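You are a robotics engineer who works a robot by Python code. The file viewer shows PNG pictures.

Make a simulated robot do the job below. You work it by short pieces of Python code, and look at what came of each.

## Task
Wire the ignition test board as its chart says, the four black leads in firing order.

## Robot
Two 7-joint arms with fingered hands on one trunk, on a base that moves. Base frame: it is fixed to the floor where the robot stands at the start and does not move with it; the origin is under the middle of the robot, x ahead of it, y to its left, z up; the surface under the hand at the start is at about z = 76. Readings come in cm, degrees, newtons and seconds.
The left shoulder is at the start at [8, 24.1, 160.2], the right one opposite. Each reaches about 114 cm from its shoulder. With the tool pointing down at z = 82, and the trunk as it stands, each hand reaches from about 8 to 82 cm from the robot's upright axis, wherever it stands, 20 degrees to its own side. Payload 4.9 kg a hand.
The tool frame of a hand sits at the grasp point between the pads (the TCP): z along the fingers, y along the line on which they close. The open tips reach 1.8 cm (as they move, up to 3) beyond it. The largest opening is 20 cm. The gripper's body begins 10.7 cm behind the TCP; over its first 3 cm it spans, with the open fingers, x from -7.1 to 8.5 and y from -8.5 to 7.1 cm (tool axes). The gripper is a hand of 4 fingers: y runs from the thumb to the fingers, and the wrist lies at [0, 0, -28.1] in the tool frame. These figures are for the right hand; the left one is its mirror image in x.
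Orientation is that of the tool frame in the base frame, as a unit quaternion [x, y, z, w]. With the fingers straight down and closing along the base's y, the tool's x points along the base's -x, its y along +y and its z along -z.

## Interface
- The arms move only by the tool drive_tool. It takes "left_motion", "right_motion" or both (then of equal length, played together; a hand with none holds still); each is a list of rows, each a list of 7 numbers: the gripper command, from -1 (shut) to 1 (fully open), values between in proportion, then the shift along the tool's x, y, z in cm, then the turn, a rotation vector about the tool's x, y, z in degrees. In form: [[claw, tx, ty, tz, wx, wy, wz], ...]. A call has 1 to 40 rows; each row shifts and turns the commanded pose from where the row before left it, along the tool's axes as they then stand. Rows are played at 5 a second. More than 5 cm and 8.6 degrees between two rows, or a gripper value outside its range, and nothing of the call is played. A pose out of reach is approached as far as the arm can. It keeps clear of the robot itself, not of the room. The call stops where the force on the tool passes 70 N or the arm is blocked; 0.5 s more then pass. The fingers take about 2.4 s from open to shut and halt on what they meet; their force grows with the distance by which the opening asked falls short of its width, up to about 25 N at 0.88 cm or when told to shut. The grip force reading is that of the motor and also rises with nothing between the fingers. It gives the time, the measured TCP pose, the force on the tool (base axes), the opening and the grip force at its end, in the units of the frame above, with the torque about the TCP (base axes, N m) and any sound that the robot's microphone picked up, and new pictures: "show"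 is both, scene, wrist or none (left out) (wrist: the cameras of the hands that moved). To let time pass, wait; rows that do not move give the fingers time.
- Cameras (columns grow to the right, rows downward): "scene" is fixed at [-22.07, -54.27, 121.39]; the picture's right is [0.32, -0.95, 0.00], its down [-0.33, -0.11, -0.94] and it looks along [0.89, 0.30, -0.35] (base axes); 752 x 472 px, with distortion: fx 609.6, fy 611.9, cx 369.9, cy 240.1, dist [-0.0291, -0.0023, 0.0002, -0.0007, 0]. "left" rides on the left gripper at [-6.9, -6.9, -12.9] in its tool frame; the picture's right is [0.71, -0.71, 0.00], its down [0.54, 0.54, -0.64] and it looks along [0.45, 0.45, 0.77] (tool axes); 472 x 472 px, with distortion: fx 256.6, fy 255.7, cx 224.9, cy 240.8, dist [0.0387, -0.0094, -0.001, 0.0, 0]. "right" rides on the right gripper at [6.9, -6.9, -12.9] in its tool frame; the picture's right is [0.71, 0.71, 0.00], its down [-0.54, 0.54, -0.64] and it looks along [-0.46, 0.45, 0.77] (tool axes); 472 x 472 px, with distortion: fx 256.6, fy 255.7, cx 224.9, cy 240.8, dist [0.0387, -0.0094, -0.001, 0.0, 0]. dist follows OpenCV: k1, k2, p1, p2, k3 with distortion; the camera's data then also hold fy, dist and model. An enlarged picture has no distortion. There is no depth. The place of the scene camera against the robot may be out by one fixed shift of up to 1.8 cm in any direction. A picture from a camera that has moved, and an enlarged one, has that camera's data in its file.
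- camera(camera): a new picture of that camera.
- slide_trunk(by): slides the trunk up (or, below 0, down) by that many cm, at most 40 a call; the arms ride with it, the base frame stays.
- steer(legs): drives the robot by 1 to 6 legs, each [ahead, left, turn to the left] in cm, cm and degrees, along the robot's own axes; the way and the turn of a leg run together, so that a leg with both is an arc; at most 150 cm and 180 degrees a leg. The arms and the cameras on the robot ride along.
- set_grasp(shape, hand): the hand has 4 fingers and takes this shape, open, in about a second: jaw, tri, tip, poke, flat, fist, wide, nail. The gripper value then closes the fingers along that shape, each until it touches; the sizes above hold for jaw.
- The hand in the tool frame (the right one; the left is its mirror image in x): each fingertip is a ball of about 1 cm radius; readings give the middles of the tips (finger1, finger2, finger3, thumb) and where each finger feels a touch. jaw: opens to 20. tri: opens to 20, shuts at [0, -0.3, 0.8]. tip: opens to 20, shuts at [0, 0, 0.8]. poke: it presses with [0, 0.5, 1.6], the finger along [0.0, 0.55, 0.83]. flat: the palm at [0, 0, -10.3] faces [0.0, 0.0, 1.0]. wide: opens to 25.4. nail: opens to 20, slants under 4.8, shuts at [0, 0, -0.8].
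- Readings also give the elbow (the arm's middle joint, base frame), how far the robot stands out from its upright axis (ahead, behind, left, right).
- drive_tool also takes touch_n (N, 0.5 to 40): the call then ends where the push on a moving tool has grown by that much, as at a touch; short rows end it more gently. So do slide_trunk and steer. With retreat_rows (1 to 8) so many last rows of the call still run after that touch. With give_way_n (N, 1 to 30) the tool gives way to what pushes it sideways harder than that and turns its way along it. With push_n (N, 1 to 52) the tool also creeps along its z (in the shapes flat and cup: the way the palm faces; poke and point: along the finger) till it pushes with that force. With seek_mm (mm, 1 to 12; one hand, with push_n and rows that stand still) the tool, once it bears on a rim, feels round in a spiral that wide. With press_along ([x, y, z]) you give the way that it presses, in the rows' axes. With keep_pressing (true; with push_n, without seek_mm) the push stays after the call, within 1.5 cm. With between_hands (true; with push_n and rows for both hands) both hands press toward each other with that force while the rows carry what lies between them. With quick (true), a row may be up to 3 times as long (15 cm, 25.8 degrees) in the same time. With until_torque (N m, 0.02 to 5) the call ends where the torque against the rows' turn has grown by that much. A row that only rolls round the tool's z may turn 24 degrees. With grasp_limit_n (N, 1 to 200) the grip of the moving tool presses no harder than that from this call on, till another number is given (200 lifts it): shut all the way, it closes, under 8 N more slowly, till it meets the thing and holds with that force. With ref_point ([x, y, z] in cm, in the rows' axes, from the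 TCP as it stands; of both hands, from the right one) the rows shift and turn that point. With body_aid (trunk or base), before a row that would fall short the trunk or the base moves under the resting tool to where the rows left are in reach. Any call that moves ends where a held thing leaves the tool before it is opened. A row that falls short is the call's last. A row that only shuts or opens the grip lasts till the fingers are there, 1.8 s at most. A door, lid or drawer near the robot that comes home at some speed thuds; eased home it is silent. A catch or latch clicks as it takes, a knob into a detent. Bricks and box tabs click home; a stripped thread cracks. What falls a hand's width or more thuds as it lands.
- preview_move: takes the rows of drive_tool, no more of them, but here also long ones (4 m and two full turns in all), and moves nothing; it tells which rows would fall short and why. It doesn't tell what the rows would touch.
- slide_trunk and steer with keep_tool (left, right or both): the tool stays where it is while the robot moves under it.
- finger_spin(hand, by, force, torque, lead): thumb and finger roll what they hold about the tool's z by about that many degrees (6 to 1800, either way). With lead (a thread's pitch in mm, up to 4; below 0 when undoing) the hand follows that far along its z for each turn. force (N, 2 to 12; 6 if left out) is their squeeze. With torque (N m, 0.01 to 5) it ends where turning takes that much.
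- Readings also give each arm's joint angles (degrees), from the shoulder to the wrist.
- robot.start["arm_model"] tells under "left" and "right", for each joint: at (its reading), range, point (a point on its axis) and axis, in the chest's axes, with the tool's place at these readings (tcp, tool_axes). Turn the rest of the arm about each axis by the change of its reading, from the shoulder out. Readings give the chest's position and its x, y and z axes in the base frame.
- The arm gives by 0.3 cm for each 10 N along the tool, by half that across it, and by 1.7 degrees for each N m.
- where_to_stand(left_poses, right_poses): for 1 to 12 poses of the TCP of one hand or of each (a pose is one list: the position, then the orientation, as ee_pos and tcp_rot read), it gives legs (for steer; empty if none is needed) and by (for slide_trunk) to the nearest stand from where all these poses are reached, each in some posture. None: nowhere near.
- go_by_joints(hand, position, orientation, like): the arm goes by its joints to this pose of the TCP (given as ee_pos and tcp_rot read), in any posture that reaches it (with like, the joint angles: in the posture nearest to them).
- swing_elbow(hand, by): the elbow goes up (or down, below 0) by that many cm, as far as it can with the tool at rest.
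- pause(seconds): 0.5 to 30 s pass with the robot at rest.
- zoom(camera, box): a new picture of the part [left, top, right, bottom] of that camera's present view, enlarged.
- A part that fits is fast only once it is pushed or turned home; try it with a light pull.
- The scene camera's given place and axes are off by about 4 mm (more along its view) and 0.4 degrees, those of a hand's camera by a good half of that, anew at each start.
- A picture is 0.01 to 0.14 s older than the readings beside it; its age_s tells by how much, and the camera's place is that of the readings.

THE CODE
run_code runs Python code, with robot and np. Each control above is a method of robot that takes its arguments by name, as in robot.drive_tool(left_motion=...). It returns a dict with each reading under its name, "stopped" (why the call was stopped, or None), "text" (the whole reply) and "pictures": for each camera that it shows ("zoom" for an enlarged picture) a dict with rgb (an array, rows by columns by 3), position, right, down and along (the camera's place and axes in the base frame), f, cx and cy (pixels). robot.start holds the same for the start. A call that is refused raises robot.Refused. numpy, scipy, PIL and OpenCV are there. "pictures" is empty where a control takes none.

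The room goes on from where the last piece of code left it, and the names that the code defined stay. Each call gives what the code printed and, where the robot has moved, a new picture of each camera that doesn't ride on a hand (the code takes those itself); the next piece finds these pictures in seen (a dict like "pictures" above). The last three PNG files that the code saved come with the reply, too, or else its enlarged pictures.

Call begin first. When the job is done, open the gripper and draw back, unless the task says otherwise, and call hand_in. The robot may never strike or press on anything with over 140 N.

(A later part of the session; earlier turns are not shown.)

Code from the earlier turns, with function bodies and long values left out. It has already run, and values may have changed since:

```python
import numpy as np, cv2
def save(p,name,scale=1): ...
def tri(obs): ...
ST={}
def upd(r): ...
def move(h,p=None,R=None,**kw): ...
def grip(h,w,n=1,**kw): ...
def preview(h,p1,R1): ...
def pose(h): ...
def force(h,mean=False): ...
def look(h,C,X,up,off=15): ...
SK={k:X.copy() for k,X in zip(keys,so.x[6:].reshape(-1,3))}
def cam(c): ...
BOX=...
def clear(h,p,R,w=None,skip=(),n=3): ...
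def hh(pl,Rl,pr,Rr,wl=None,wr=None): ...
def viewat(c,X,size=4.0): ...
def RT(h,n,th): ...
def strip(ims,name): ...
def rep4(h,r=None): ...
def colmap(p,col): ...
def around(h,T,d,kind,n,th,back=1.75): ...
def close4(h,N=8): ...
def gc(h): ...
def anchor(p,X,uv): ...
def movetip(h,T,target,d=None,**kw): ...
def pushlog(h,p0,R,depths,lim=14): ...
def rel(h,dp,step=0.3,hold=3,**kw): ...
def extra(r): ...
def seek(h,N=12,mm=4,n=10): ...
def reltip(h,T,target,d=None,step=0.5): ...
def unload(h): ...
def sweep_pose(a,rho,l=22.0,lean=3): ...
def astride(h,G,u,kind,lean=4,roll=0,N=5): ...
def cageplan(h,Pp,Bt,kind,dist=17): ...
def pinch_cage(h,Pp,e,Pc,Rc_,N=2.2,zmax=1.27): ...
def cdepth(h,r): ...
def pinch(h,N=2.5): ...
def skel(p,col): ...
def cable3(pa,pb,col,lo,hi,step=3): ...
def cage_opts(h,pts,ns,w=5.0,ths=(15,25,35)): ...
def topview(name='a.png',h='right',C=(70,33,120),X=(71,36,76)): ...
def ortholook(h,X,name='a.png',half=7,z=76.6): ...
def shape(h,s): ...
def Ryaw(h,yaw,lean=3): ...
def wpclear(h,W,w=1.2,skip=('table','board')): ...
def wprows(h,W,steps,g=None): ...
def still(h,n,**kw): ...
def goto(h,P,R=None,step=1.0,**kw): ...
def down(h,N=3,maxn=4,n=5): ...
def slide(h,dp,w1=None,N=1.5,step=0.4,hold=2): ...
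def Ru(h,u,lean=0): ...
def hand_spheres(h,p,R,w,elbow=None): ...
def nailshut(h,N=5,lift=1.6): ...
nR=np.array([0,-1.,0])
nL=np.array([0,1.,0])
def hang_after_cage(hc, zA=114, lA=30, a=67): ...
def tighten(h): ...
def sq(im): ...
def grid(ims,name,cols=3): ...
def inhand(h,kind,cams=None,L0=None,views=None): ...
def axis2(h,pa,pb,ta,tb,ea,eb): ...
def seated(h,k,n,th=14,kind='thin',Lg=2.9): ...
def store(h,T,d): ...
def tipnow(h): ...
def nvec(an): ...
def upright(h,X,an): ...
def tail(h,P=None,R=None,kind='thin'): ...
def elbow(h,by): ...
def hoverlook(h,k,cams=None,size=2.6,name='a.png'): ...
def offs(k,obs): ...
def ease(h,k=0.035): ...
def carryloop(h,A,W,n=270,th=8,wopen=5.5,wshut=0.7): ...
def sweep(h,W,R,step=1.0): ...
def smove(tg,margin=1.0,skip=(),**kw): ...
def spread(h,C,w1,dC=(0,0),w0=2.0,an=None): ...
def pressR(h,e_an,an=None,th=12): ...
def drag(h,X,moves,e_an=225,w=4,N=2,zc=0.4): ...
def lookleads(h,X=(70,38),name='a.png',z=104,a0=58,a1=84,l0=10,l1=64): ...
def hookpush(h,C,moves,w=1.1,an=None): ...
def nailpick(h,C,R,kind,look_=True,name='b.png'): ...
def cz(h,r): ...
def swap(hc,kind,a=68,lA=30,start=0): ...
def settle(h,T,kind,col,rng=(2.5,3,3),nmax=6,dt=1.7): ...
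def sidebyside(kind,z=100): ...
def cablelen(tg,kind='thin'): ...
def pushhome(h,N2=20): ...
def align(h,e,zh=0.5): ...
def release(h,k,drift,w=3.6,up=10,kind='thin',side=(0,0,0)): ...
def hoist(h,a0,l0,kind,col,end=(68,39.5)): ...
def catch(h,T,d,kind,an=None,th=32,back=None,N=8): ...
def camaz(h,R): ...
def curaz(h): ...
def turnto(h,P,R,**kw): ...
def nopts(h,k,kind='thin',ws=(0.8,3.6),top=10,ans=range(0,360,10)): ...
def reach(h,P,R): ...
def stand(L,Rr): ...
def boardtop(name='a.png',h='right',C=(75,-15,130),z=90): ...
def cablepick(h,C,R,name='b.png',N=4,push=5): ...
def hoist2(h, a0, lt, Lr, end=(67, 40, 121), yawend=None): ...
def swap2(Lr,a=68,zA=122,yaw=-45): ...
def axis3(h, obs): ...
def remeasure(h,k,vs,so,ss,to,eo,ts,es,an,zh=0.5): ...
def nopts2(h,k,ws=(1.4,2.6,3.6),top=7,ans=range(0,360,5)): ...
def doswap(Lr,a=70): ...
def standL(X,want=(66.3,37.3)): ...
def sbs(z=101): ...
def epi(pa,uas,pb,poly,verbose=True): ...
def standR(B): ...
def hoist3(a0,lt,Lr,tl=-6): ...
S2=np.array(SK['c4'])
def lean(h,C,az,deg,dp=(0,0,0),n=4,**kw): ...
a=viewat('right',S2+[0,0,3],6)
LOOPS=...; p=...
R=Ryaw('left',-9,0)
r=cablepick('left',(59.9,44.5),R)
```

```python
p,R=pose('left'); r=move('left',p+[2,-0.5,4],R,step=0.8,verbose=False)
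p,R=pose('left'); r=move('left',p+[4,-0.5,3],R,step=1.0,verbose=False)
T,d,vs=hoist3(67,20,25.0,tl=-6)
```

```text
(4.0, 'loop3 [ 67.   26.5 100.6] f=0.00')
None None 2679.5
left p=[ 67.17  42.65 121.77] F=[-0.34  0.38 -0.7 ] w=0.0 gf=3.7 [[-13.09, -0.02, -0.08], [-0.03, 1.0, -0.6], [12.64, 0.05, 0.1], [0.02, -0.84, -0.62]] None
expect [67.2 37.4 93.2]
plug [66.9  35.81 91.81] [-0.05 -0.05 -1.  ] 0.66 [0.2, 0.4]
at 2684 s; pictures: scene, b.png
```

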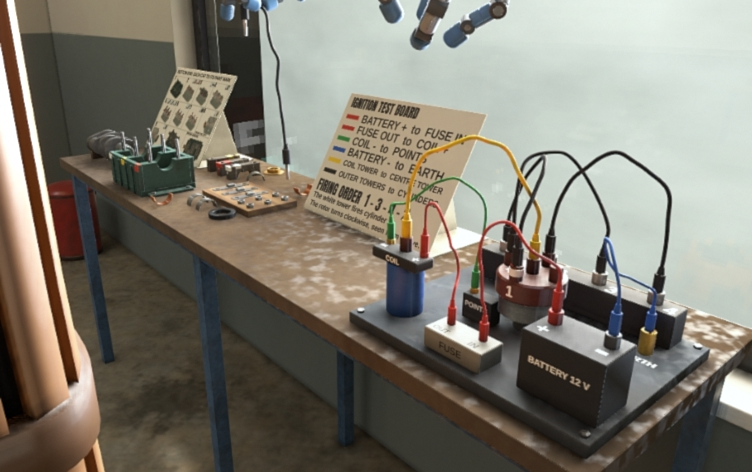

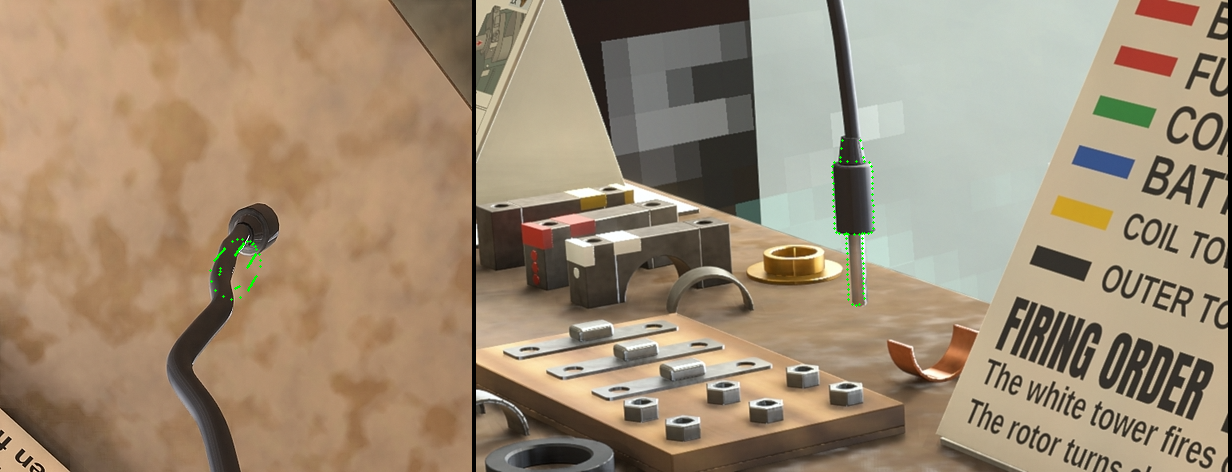

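```python
T,d,vs=standR(np.array([66.2,34.9,92.1]))
```

```text
plug [65.75 33.68 92.41] [-0.03 -0.06 -1.  ] 0.71 [0.21, 0.45]
plug [66.25 34.96 92.3 ] [ 0.08  0.11 -0.99] 0.75 [0.15, 0.44]
plug [66.08 35.02 92.08] [-0.01 -0.02 -1.  ] 0.75 [0.26, 0.47]
plug [66.12 35.1  92.11] [ 0.  0. -1.] 0.74 [0.27, 0.45]
left p=[ 67.04  42.64 121.74] F=[-0.14  0.03 -0.6 ] w=0.0 gf=3.7 [[-13.21, 0.09, -0.18], [-0.03, 1.0, -0.6], [12.64, 0.05, 0.1], [0.02, -0.84, -0.62]] None
2.6265850629371874
at 2700 s; pictures: scene, a.png
```

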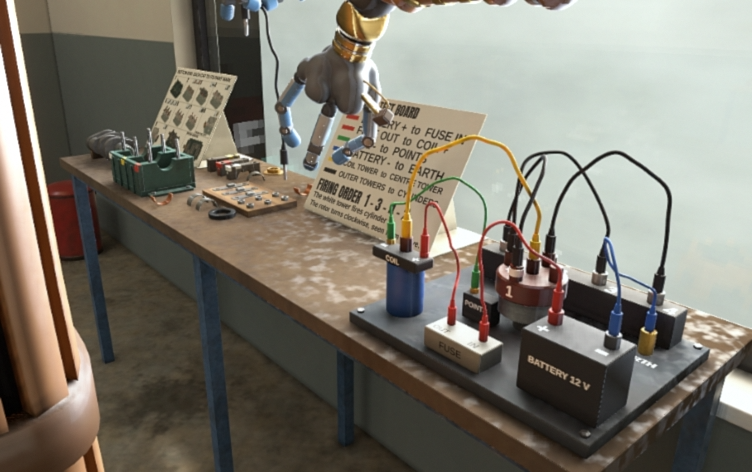

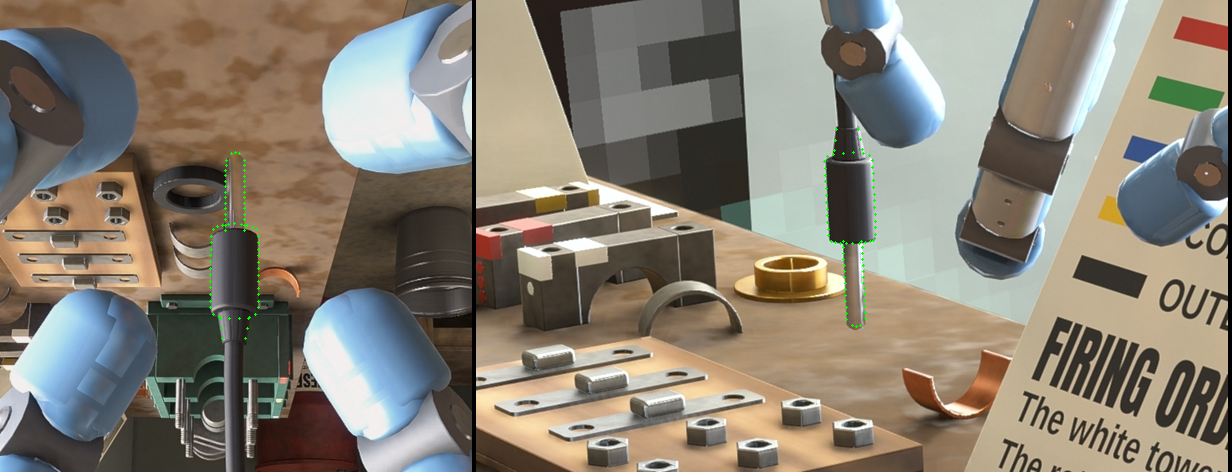

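```python
ims,r=catch('right',T,d,'thick',back=1.68); strip(ims,'a.png'); rep4('left')
```

```text
right p=[66.11 34.69 97.31] F=[-0.55  0.72 -0.6 ] w=1.32 gf=8.0 [[1.6, -0.01, 0.76], [0.0, 1.55, 0.81], [-1.56, -0.11, 0.69], [0.01, -1.6, 0.82]] [[0.91, -0.11, 0.97], [0.02, 0.71, 0.65], [-0.85, 0.06, 0.44], [0.14, -0.84, 0.95]]
gc [66.12 35.08 96.61] G [66.12 35.08 96.69] 2705.7
left p=[ 67.04  42.64 121.74] F=[-0.29 -0.29 -0.7 ] w=0.0 gf=4.0 [[-13.21, 0.09, -0.18], [-0.03, 1.0, -0.6], [12.64, 0.05, 0.1], [0.02, -0.84, -0.62]] None
at 2706 s; pictures: scene, a.png
```

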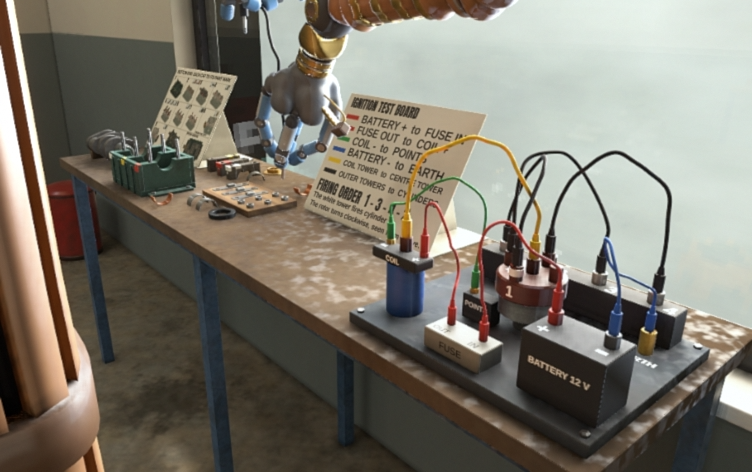

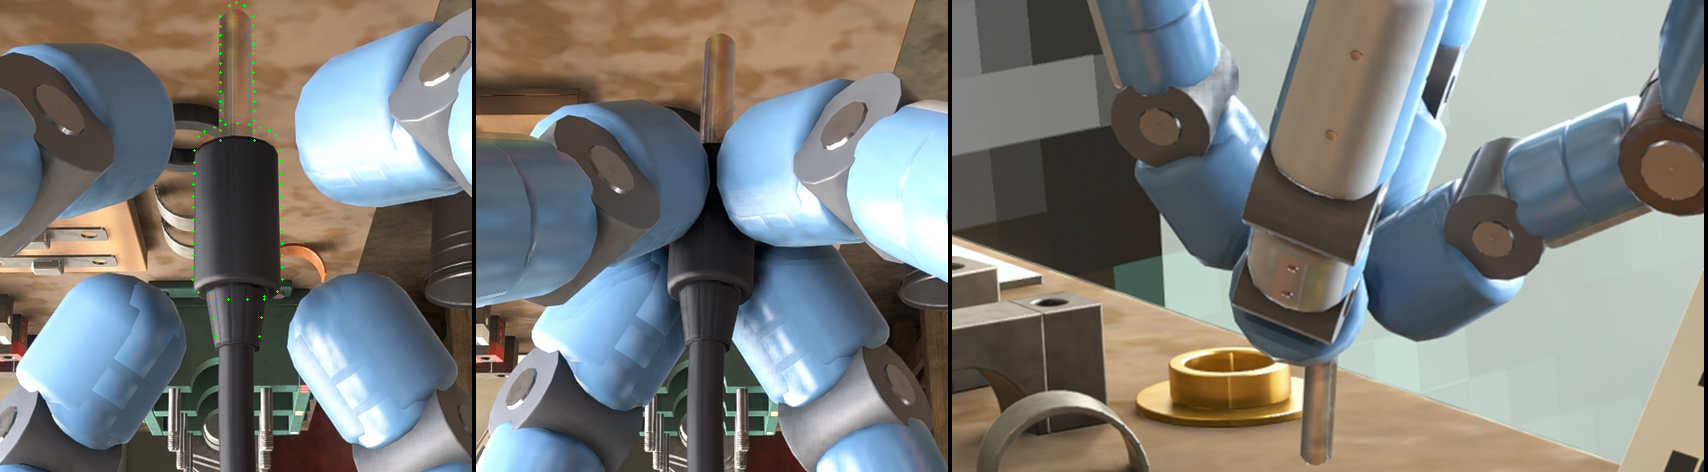

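```python
v=doswap(25,a=71); strip(v,'b.png')
```

```text
(3.36, 'hands f=0.05') 7.626879264196257 21.914607000811127
(1.55, 'hands f=0.40') 10.725278697186067 20.554804791094465
(-2.97, 'hands f=0.35') 8.163386613981153 21.27204738618265
right p=[ 71.18  30.12 122.01] F=[-0.24  0.2  -0.9 ] w=1.35 gf=8.1 [[1.37, -0.02, 0.84], [0.0, 1.55, 0.81], [-1.59, -0.02, 0.74], [0.01, -1.49, 0.7]] [[0.8, -0.19, 1.0], [-0.1, 0.78, 0.62], [-0.91, 0.1, 0.52], [0.17, -0.79, 0.95]]
at 2726 s; pictures: scene, b.png
```

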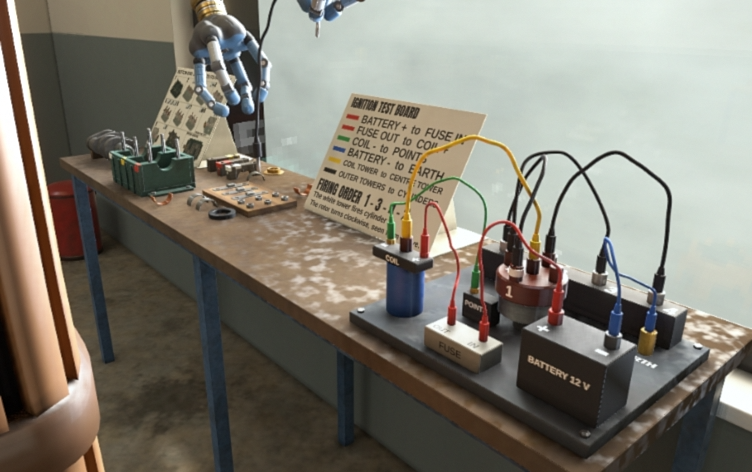

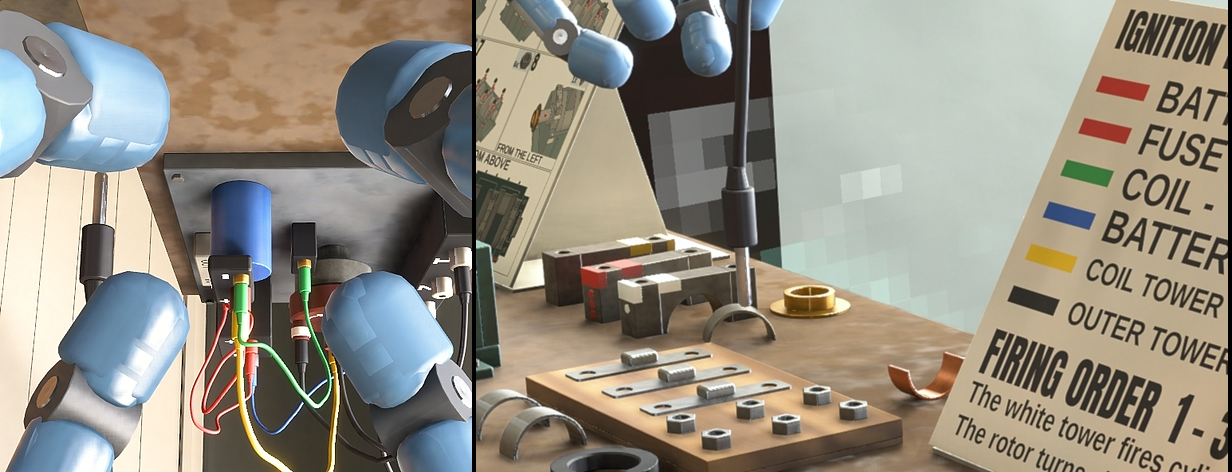

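```python
X,e=tri([(v[0],(98,228)),(v[1],(263,246))]); print(X,e)
T,d,vs=standL(X,want=(66.5,37.5))
```

```text
[62.02 38.66 96.05] [0.35 0.35]
plug [66.44 37.51 93.26] [-0.01 -0.04 -1.  ] 0.83 [0.41, 0.29]
plug [66.58 37.65 93.09] [-0.03 -0.04 -1.  ] 0.87 [0.45, 0.29]
plug [66.53 37.61 93.1 ] [-0.03 -0.04 -1.  ] 0.87 [0.43, 0.3]
at 2742 s; pictures: scene, a.png
```

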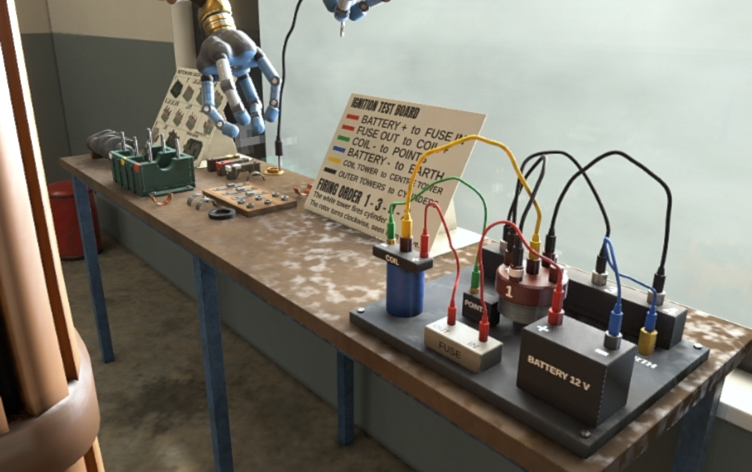

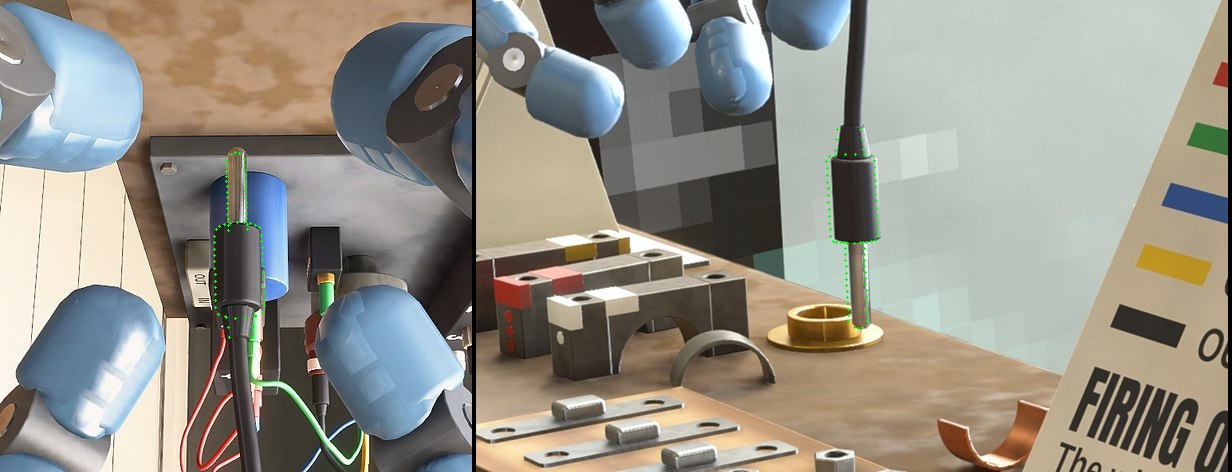

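```python
ims,r=catch('left',T,d,'thick',back=1.7); strip(ims,'b.png'); rep4('right')
t=r.get('left_touch')
if t and all(x is not None for x in t) and ST['left_grip_width']>0.9: V=sbs()
```

```text
left p=[66.4  38.18 98.03] F=[0.48 0.17 1.4 ] w=0.72 gf=8.6 [[-1.33, -0.01, 0.83], [-0.05, 1.57, 0.84], [1.71, 0.04, 0.92], [-0.05, -1.31, 0.87]] [[-0.63, 0.1, 0.95], [0.1, 0.99, 0.7], [0.97, 0.17, 0.73], [-0.02, -0.61, 1.01]]
gc [66.44 37.56 97.47] G [66.67 37.82 97.69] 2747.1
right p=[ 75.63  29.07 122.05] F=[-0.94  0.01 -0.6 ] w=1.32 gf=8.0 [[1.51, -0.04, 0.74], [0.0, 1.55, 0.81], [-1.57, -0.12, 0.71], [-0.01, -1.49, 0.88]] None
at 2747 s; pictures: scene, b.png
```

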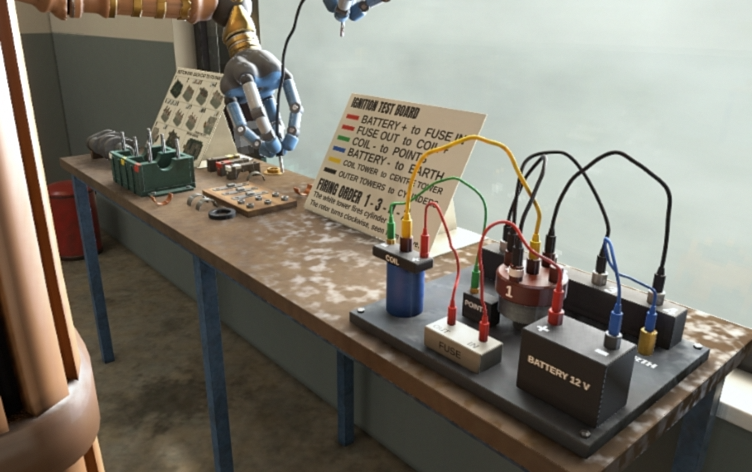

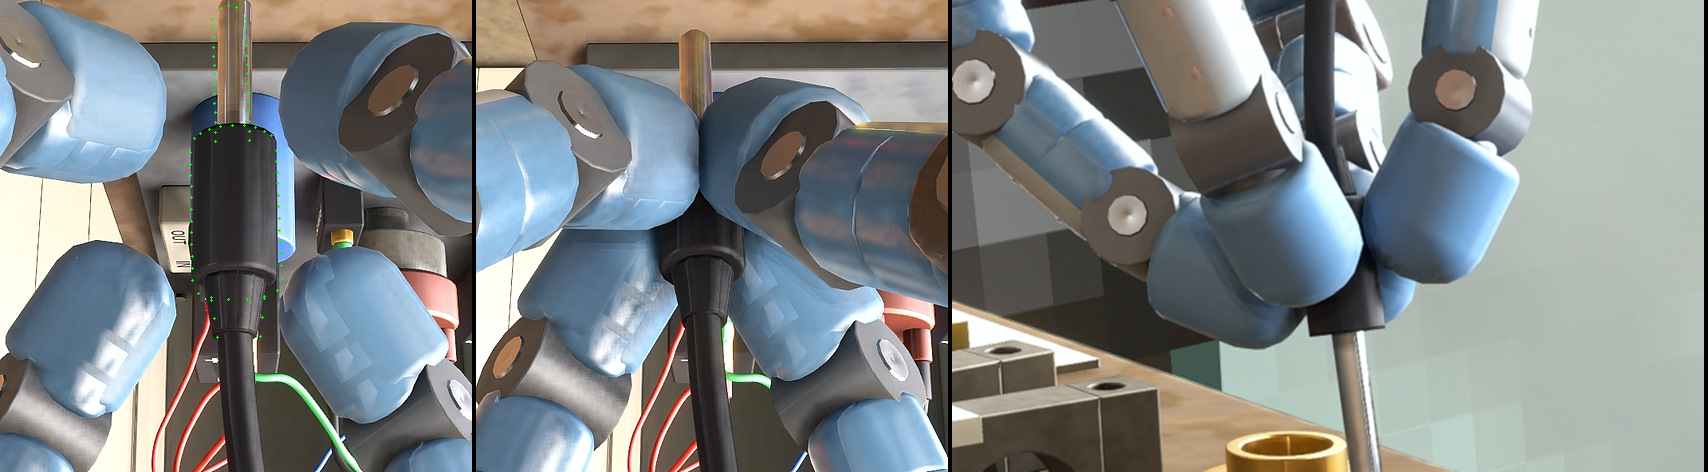

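```python
grip('left',3.2,n=4); rel('left',[0.15,-0.3,0.1],hold=4); upd(robot.pause(seconds=1.0))
G=gc('left'); a=viewat('left',G,4); r=close4('left',8)
strip([a,viewat('left',G,4),viewat('scene',G,4)],'b.png')
t=r.get('left_touch')
if t and all(x is not None for x in t) and ST['left_grip_width']>0.9: V=sbs()
```

```text
rel [ 0.15 -0.3   0.1 ] got [ 0.29 -0.32  0.2 ] F [-0.1   0.11  0.15] 
left p=[66.68 37.86 98.23] F=[ 0.55  0.45 -0.3 ] w=1.14 gf=7.8 [[-1.6, -0.01, 0.86], [0.05, 1.45, 0.8], [1.56, -0.1, 0.67], [-0.03, -1.61, 0.8]] [[-0.87, -0.19, 1.01], [0.03, 0.79, 0.8], [0.82, 0.11, 0.6], [-0.11, -0.93, 0.95]]
right p=[ 66.87  23.93 104.01] F=[-0.01 -1.53 -0.4 ] w=1.37 gf=24.8 [[1.44, -0.02, 0.76], [0.09, 1.47, 0.71], [-1.39, -0.06, 0.64], [-0.01, -1.44, 0.69]] [[0.78, 0.0, 0.97], [-0.04, 0.82, 0.59], [-0.87, 0.03, 0.48], [-0.01, -0.82, 0.8]]
left p=[67.07 41.   97.85] F=[1.11 0.09 1.4 ] w=1.23 gf=24.9 [[-1.56, 0.0, 0.75], [-0.06, 1.33, 0.83], [1.44, -0.16, 0.73], [-0.02, -1.48, 0.93]] [[-0.78, -0.05, 0.9], [0.08, 0.77, 0.59], [0.77, 0.04, 0.48], [-0.16, -0.97, 0.83]]
right [ 65.97  21.34 100.21]
right p=[ 66.    21.1  100.97] F=[ 0.38 -0.24  0.6 ] w=1.37 gf=24.9 [[1.44, -0.02, 0.76], [0.09, 1.47, 0.71], [-1.39, -0.06, 0.64], [-0.01, -1.44, 0.69]] None
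left [ 67.84  40.99 100.21]
left p=[ 67.82  41.15 101.  ] F=[-0.38  0.24  0.5 ] w=1.23 gf=25.1 [[-1.56, 0.0, 0.75], [-0.06, 1.33, 0.83], [1.44, -0.16, 0.73], [-0.02, -1.48, 0.93]] None
at 2761 s; pictures: scene, b.png, a.png
```

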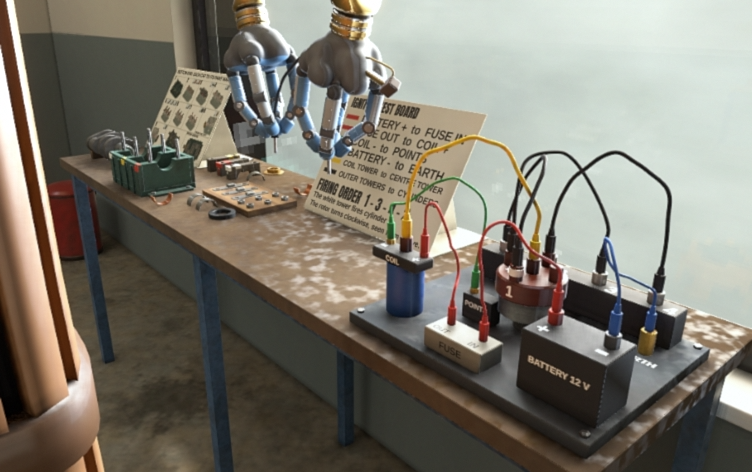

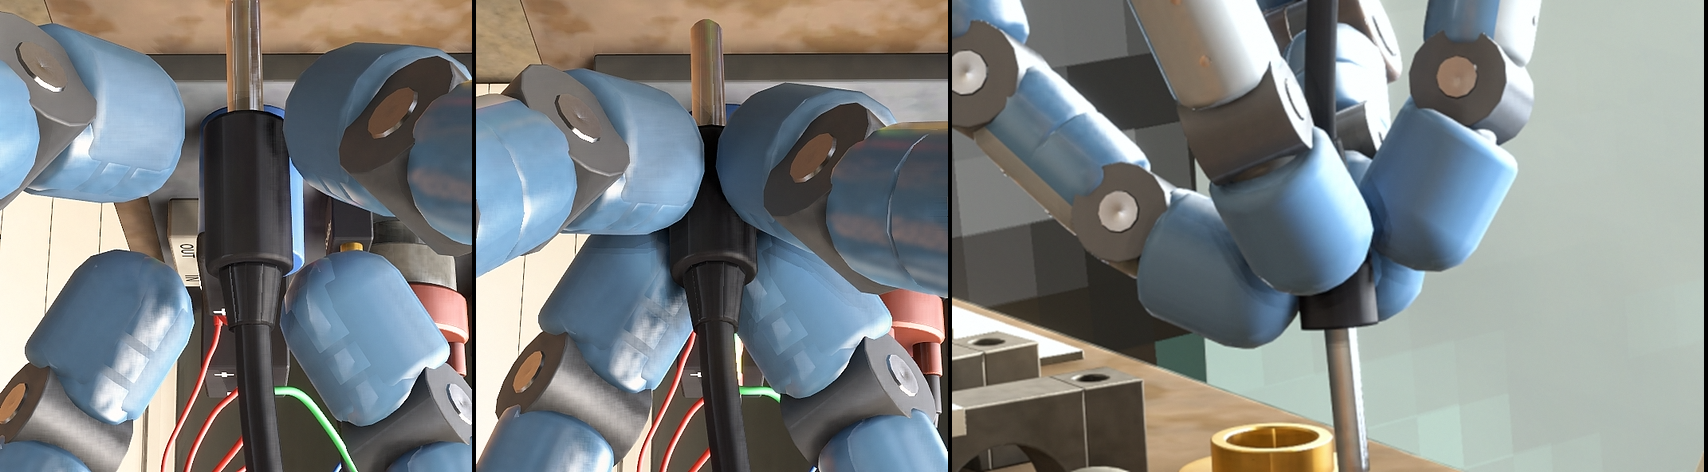

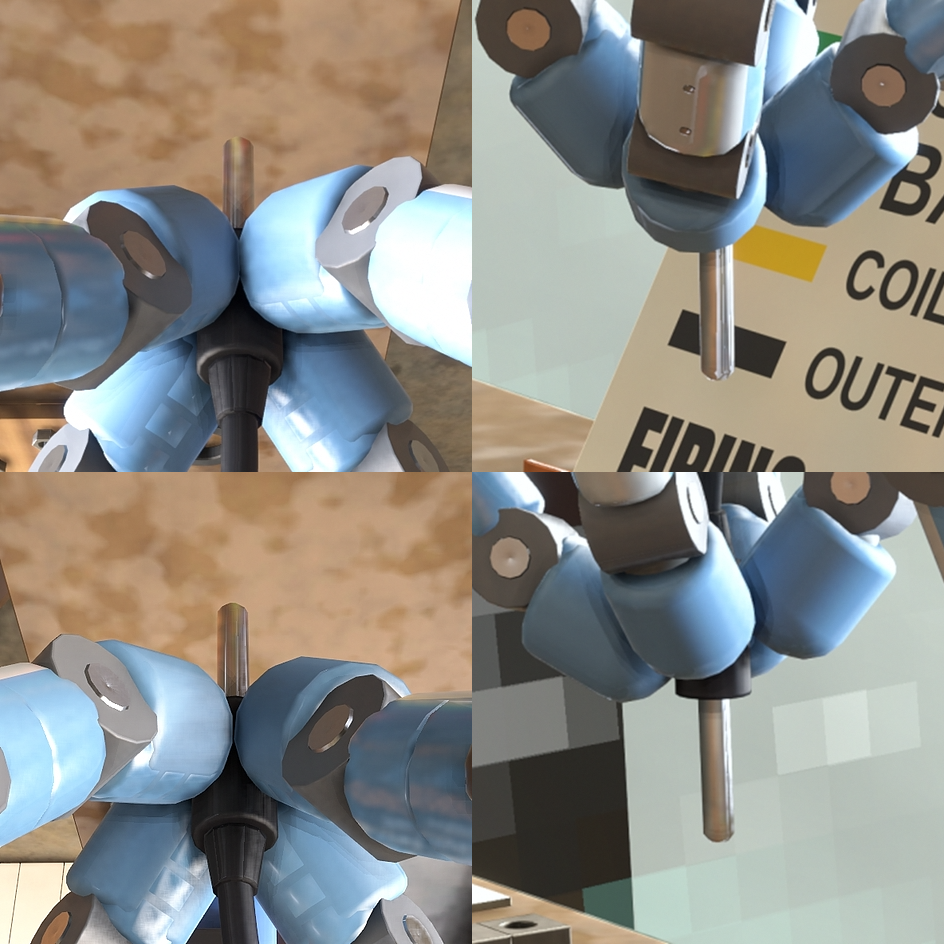

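```python
Tr,dr=axis3('right',[(V['right'][0],(238,143),(239,412)),(V['right'][1],(386,376),(383,250))])
Tl,dl=axis3('left',[(V['left'][0],(232,137),(236,408)),(V['left'][1],(386,366),(382,229))])
store('right',Tr,dr); store('left',Tl,dl)
S1=np.array(SK['tR']); S2=np.array(SK['c2'])
nopts2('right','tR')
for Rp,Lp in(([76.5,-18,108],[85,-1,108]),([76.5,-17,93],[85,-2,104]),(S1+[0,0,1.3],[85,-2,103.5]),(S1-[0,0,2.9],[85,-2,103])):
    tg={'left':upright('left',Lp,50),'right':upright('right',Rp,270)}
    print(hh(*(tg['left']+tg['right'])),cablelen(tg,'thick'),reach('left',*tg['left']),reach('right',*tg['right']),clear('right',*tg['right'],1.4,skip=LOOPS+('tR',),n=2))
for an in(0,15,30,45,60):
    P,R=upright('left',S2-[0,0,2.9],an); print(an,clear('left',P,R,3.6,skip=LOOPS+('c2',),n=4),reach('left',P,R))
```

```text
right tip [66.01 21.35 95.9 ] [0.1 0.1] d [ 0.01  0.   -1.  ] tip-gc [ 0.04  0.01 -4.3 ]
left tip [67.77 40.84 95.78] [0.04 0.04] d [-0.01  0.02 -1.  ] tip-gc [-0.07 -0.15 -4.43]
right TIP [ 0.95 -0.94  4.9 ] AX [ 0.22 -0.22  0.95]
left TIP [-0.99 -0.91  5.06] AX [-0.25 -0.23  0.94]
right tR [(255, [0.63, 0.4, 0.23], 'plug_tC'), (260, [0.81, 0.58, 0.28], 'plug_tC'), (265, [0.9, 0.61, 0.26], 'plug_tw'), (270, [0.96, 0.65, 0.31], 'plug_tw'), (275, [0.92, 0.63, 0.29], 'plug_tB'), (280, [0.86, 0.62, 0.29], 'plug_tB'), (285, [0.68, 0.45, 0.29], 'plug_tC')]
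10.622201534353987 19.0 ([], 0.0) ([], 0.0) [(19.89, 'plug_tC'), (19.9, 'plug_tw')]
10.90648335272084 20.5 ([], 0.0) ([], 0.0) [(5.54, 'plug_tC'), (5.66, 'plug_tw')]
9.78968625851219 20.5 ([], 0.0) ([], 0.0) [(2.18, 'plug_tC'), (2.73, 'plug_tw')]
10.836527702278568 23.1 ([], 0.0) ([], 0.0) [(0.94, 'plug_tw'), (0.97, 'plug_tB')]
0 [(1.44, 'block'), (3.45, 'plug_tB'), (3.72, 'tB'), (3.92, 'dist')] ([[15.0, 0.0, 0.0]], -20.0)
15 [(1.44, 'block'), (3.56, 'plug_c1'), (3.69, 'plug_c3'), (4.18, 'c1')] ([[15.0, 0.0, 0.0]], -10.0)
30 [(1.44, 'block'), (1.94, 'plug_c1'), (3.37, 'c1'), (3.44, 'plug_c3')] ([[15.0, 0.0, 0.0]], -10.0)
45 [(0.59, 'plug_c1'), (1.44, 'block'), (2.91, 'c1'), (3.58, 'plug_c3')] ([[7.5, 0.0, 0.0]], -20.0)
60 [(0.43, 'plug_c1'), (1.44, 'block'), (2.92, 'c1'), (3.52, 'dist')] ([[7.5, -7.5, 0.0]], -10.0)
at 2761 s; pictures: scene
```

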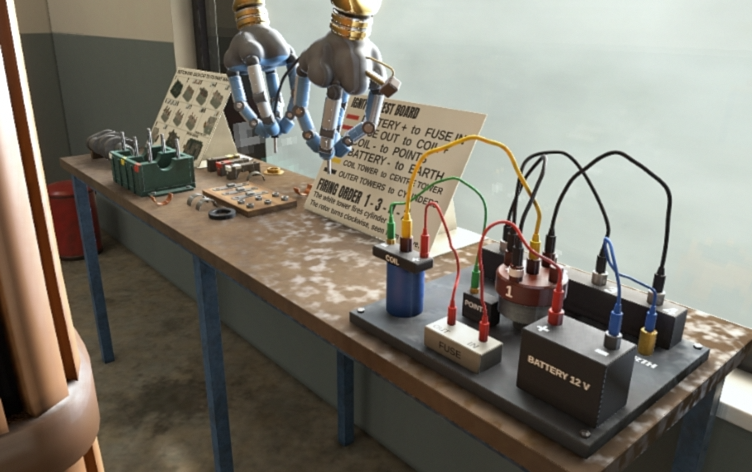

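```python
smove({'right':upright('right',[72,21,109],270),'left':upright('left',[74,39,109],90)},step=2.5,verbose=False)
r=upd(robot.slide_trunk(by=-6,keep_tool='both')); print(r['stopped'],ST['chest position'])
smove({'right':upright('right',[75.5,-17.5,108],270),'left':upright('left',[84,-1,108],50)},step=2.5,verbose=False)
r=smove({'right':upright('right',[75.5,-17.5,100],270),'left':upright('left',[84.5,-2,105],50)},step=1.5,verbose=False,skip=LOOPS)
r=smove({'right':upright('right',[76,-17.5,93],270),'left':upright('left',[84.5,-2.5,103.5],50)},step=0.8,verbose=False,skip=LOOPS,touch_n=5); print(r['stopped'],force('left'),force('right'))
if not r['stopped']:
  for w in(S1+[-0.3,-1,2.3],S1+[0,0,1.3]):
    r=smove({'right':upright('right',w,270)},step=0.5,verbose=False,skip=LOOPS+('tR',),margin=0.2,touch_n=4,hold=2); print(r['stopped'],force('right'))
    if r['stopped']: break
rep4('right',r)
vs=hoverlook('right','tR',cams=('right','scene')); save(viewat('scene',S1+[2,4,10],16),'b.png')
```

```text
None [16.17, -11.76, 149.98]
right p=[ 75.89 -17.84 112.73] F=[-0.62  0.44 -0.3 ] w=1.36 gf=24.7 q=[59.8, 72.5, -93.3, 121.5, 82.1, -80.8, -73.7] err=0.51cm 0.5deg
None [-0.13 -0.55  0.9 ] [ 0.07  0.27 -0.3 ]
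None [ 0.7  -0.39  0.  ]
None [-0.43  0.91  0.  ]
right p=[ 77.25 -15.71  94.94] F=[-0.43  0.91  0.  ] w=1.36 gf=24.4 [[1.44, -0.02, 0.76], [0.0, 1.48, 0.68], [-1.39, -0.06, 0.64], [-0.01, -1.44, 0.69]] [[0.68, -0.03, 0.78], [-0.03, 0.85, 0.57], [-0.78, -0.05, 0.48], [-0.01, -0.81, 0.77]]
right hole score 199.6 uv [226.82 213.84] at [ 77.38 -15.18  88.62] tip-hole [-0.16 -0.31  1.25] tip uv [240.44 263.82]
scene hole score 8.8 uv [373.06 284.84] at [ 77.18 -15.52  88.62] tip-hole [0.04 0.03 1.25] tip uv [382.56 202.54]
at 2781 s; pictures: scene, a.png, b.png
```

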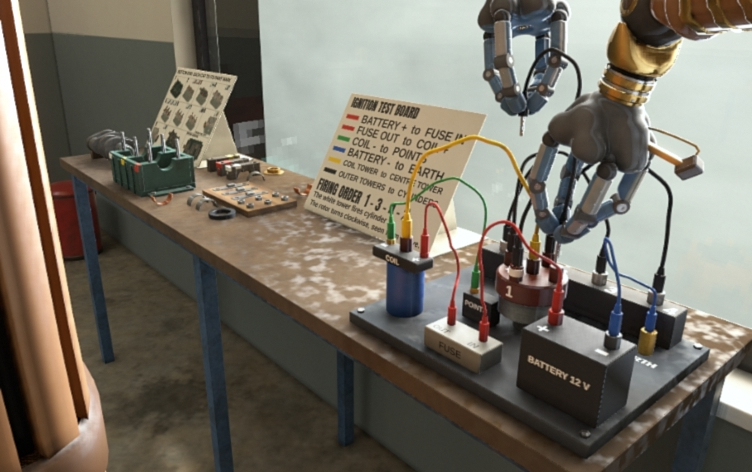

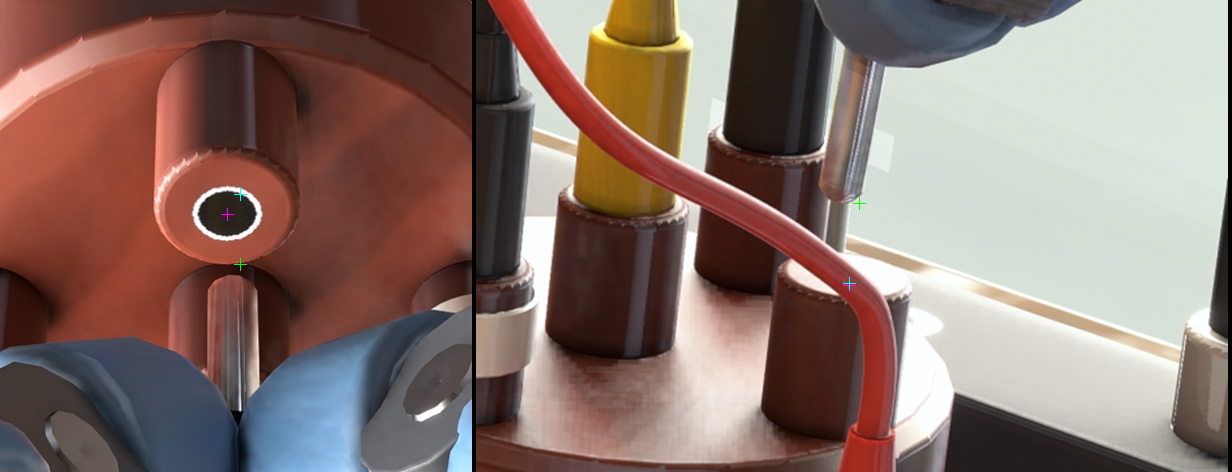

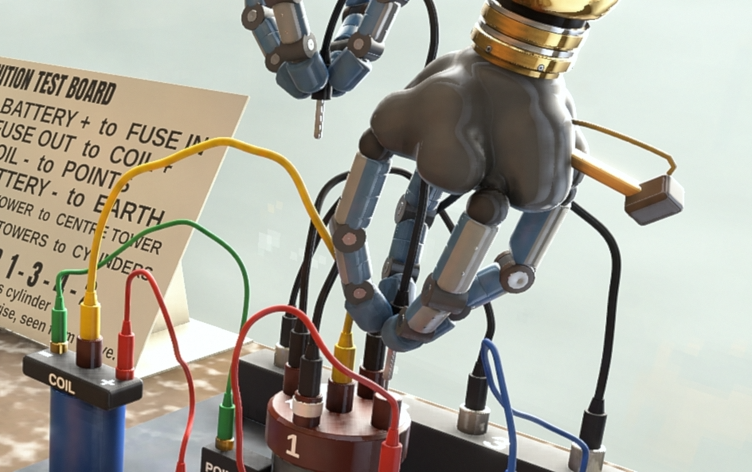

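```python
vs=remeasure('right','tR',vs,(227,214),(369,279),(232,283),(234,405),(363,196),(387,62),270)
```

```text
right tip [ 77.32 -15.13  89.81] [0.08 0.08] d [ 0.01  0.06 -1.  ] tip-gc [ 0.1   0.34 -4.37]
tip-socket [-0.07  0.15  1.19]
right TIP [ 0.65 -0.77  5.06] AX [ 0.17 -0.18  0.97]
tilt 3.6318916105251704
rel [-0.02 -0.02 -0.19] got [ 0.11 -0.01 -0.16] F [-0.12 -0.19 -0.24] 
rel [-0.13 -0.    0.  ] got [-0.31  0.06 -0.02] F [-0.38 -0.14 -0.15] 
right hole score 155.5 uv [220.03 222.71] at [ 77.52 -15.22  88.62] tip-hole [-0.32  0.01  0.51] tip uv [246.15 250.1 ]
scene hole score 9.0 uv [386.99 256.03] at [ 77.18 -15.52  88.62] tip-hole [0.02 0.31 0.51] tip uv [373.12 216.48]
at 2789 s; pictures: scene, a.png
```

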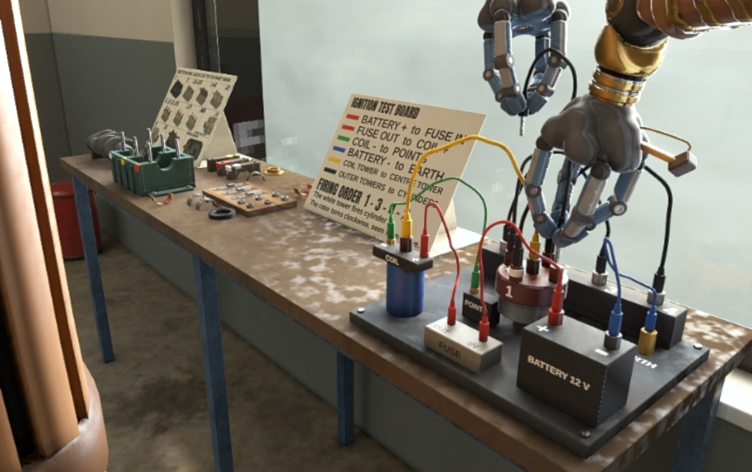

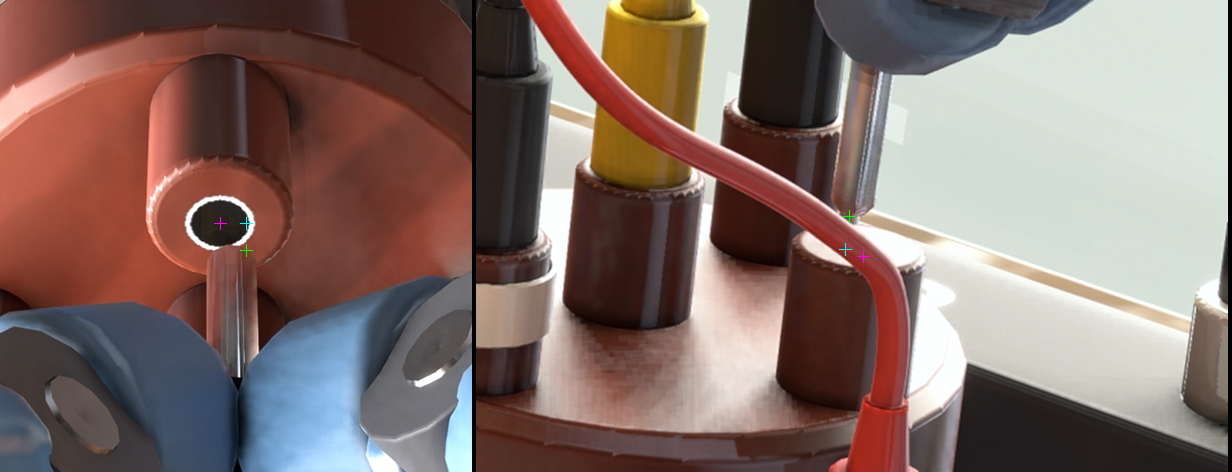

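```python
e=offs('tR',[(vs[0],(220,223),(231,253)),(vs[1],(383,250),(377,211))])
if np.linalg.norm(e[:2])>0.12: rel('right',[-e[0]*0.8,-e[1]*0.8,0.3-e[2]],hold=3)
snap=pushhome('right')
if (snap and force('right')[2]<15) or not snap: r=seek('right',N=20,mm=0,n=8)
strip([viewat('right',S1+[0,0,1],3.5),viewat('scene',S1+[0,0,1.5],4),viewat('scene',S1+[2,4,10],16)],'a.png')
```

```text
tip-socket [-0.14  0.04  0.6 ] [0.05 0.05]
rel [ 0.11 -0.03 -0.3 ] got [ 0.24 -0.1  -0.26] F [ 0.16 -0.21 -0.27] 
seek [-0.05 -0.07 -2.02] [-1.74  0.94  0.4 ] 2800.7 ['the right tool went since the first touch: [0.0, 0.0, -0.68]', 'stopped in row 10 (right hand): it sank and bears again, or is held from two sides; the commanded pose is now the measured one']
seek [ 0.13 -0.04 -0.87] [-2.76 -0.85 14.9 ] 2803.2 []
rel [-0.1  -0.03  0.  ] got [-0.02 -0.02  0.  ] F [-1.49  0.36 12.93] 
[]
seek [-0.09 -0.08 -0.37] [-1.31 -1.5  20.2 ] 2807.0 ['heard: snap']
sank 3.26 snap True tip [ 77.37 -15.53  85.61]
right p=[ 77.36 -15.8   90.77] F=[-1.31 -1.5  20.2 ] w=1.41 gf=24.6 [[1.32, 0.14, 0.63], [-0.1, 1.32, 0.68], [-1.45, -0.06, 0.6], [-0.02, -1.26, 0.6]] [[0.65, 0.07, 0.84], [-0.11, 0.79, 0.64], [-0.79, -0.01, 0.53], [-0.06, -0.78, 0.66]]
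at 2807 s; pictures: scene, a.png
```

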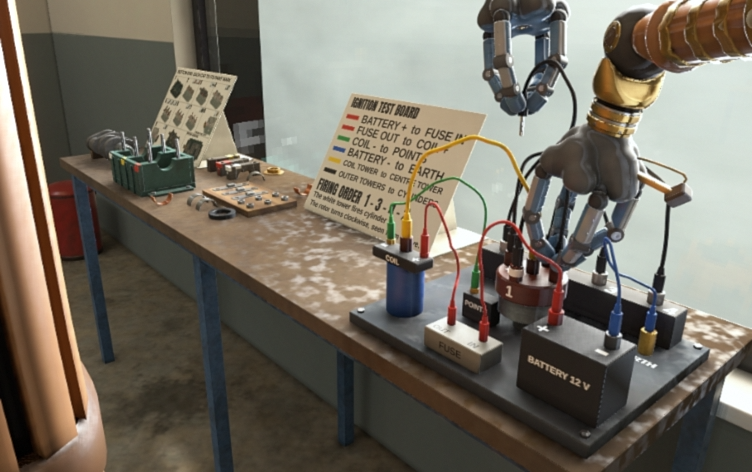

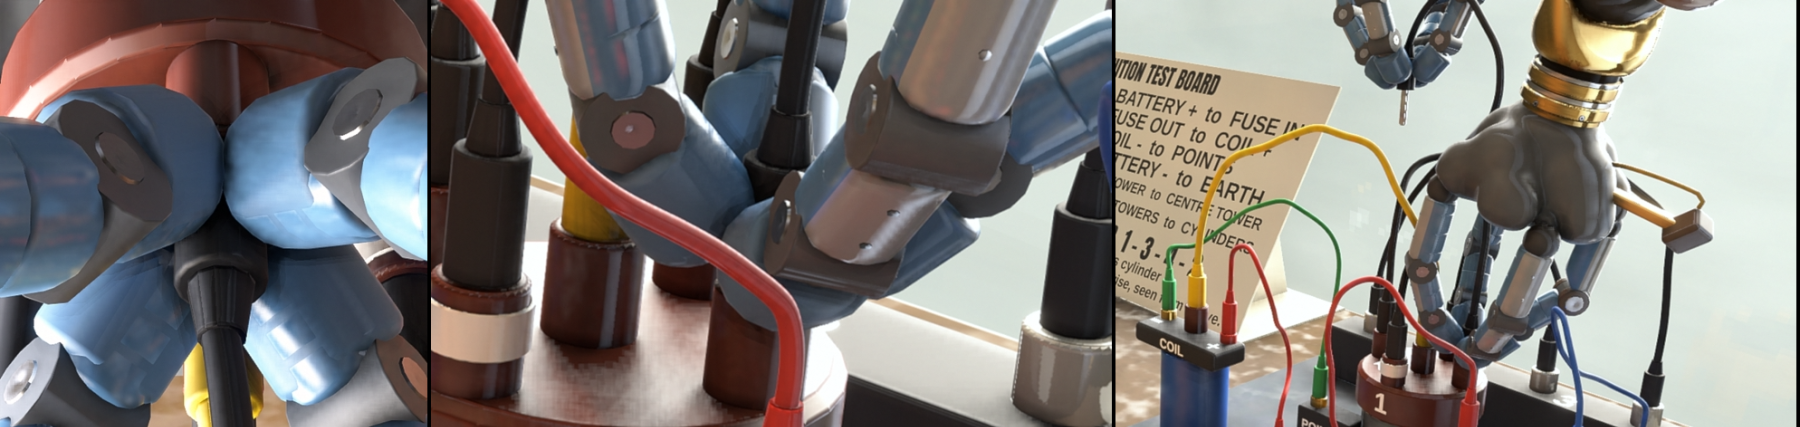

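```python
r=release('right','tR',drift=(-1.5,-6,0),w=2.5,up=11,kind='thick',side=np.array([0,-0.1,0])); print(r['stopped'],force('right'))
strip([cam('right'),viewat('scene',S1+[2,4,10],16)],'a.png')
```

```text
rel [0.  0.  0.6] got [0.   0.01 0.04] F [-2.24 -0.57  8.25] 
rel [0.   0.   0.24] got [-0.04  0.    0.01] F [0.91 0.31 3.48] 
rel [ 0.  -0.1  0.5] got [-0.2  -0.27  0.34] F [-0.37 -1.51 -1.2 ] 
right p=[ 75.7  -21.88 102.08] F=[ 1.08 -0.05  0.3 ] w=3.79 gf=0.0 q=[63.1, 68.4, -103.4, 116.4, 73.3, -76.9, -79.3] err=0.11cm 0.0deg
None [ 1.08 -0.05  0.3 ]
at 2820 s; pictures: scene, a.png
```

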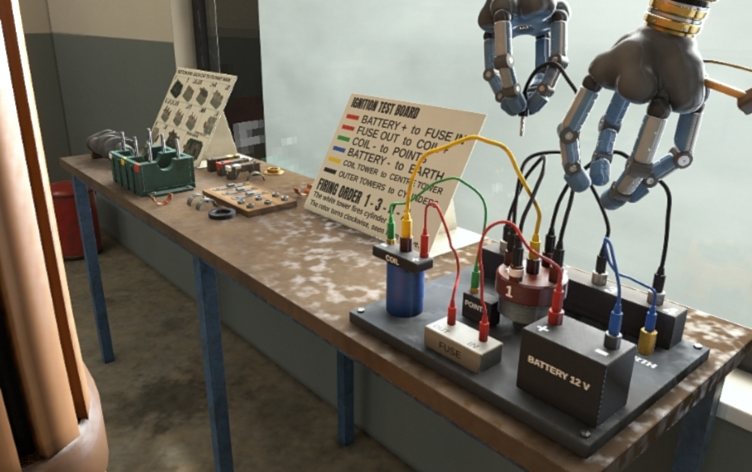

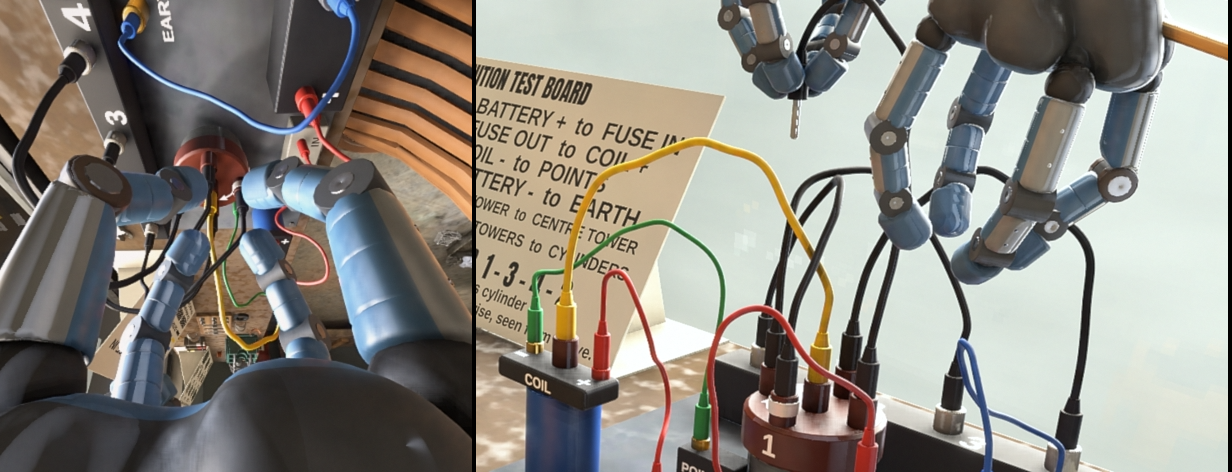

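```python
p,R=pose('right'); smove({'right':(p+[-1,-6,10],R)},step=2,verbose=False,skip=LOOPS)
grip('right',20,n=1)
p,R=look('right',(86,-38,124),(87,-8,92),[0,-1,0]); print(reach('right',p,R),clear('right',p,R,20,n=2)); smove({'right':(p,R)},step=3,verbose=False,hold=2)
for an in(15,30):
    for X in([92.5,-6,93],S2-[0,0,3.2]):
        print(an,X,preview('left',*upright('left',X,an))['text'].split('\n')[0][:330])
pr=viewat('right',[85,-8,97],14); pl=cam('left'); psc=viewat('scene',[84,-9,98],14); strip([pr,pl,psc],'a.png')
```

```text
([], 0.0) [(8.0, 'loop8'), (10.19, 'loop7')]
15 [92.5, -6, 93] every row is in reach
15 [88.51 -7.1  81.66] every row is in reach
30 [92.5, -6, 93] every row is in reach
30 [88.51 -7.1  81.66] every row is in reach
at 2827 s; pictures: scene, a.png
```

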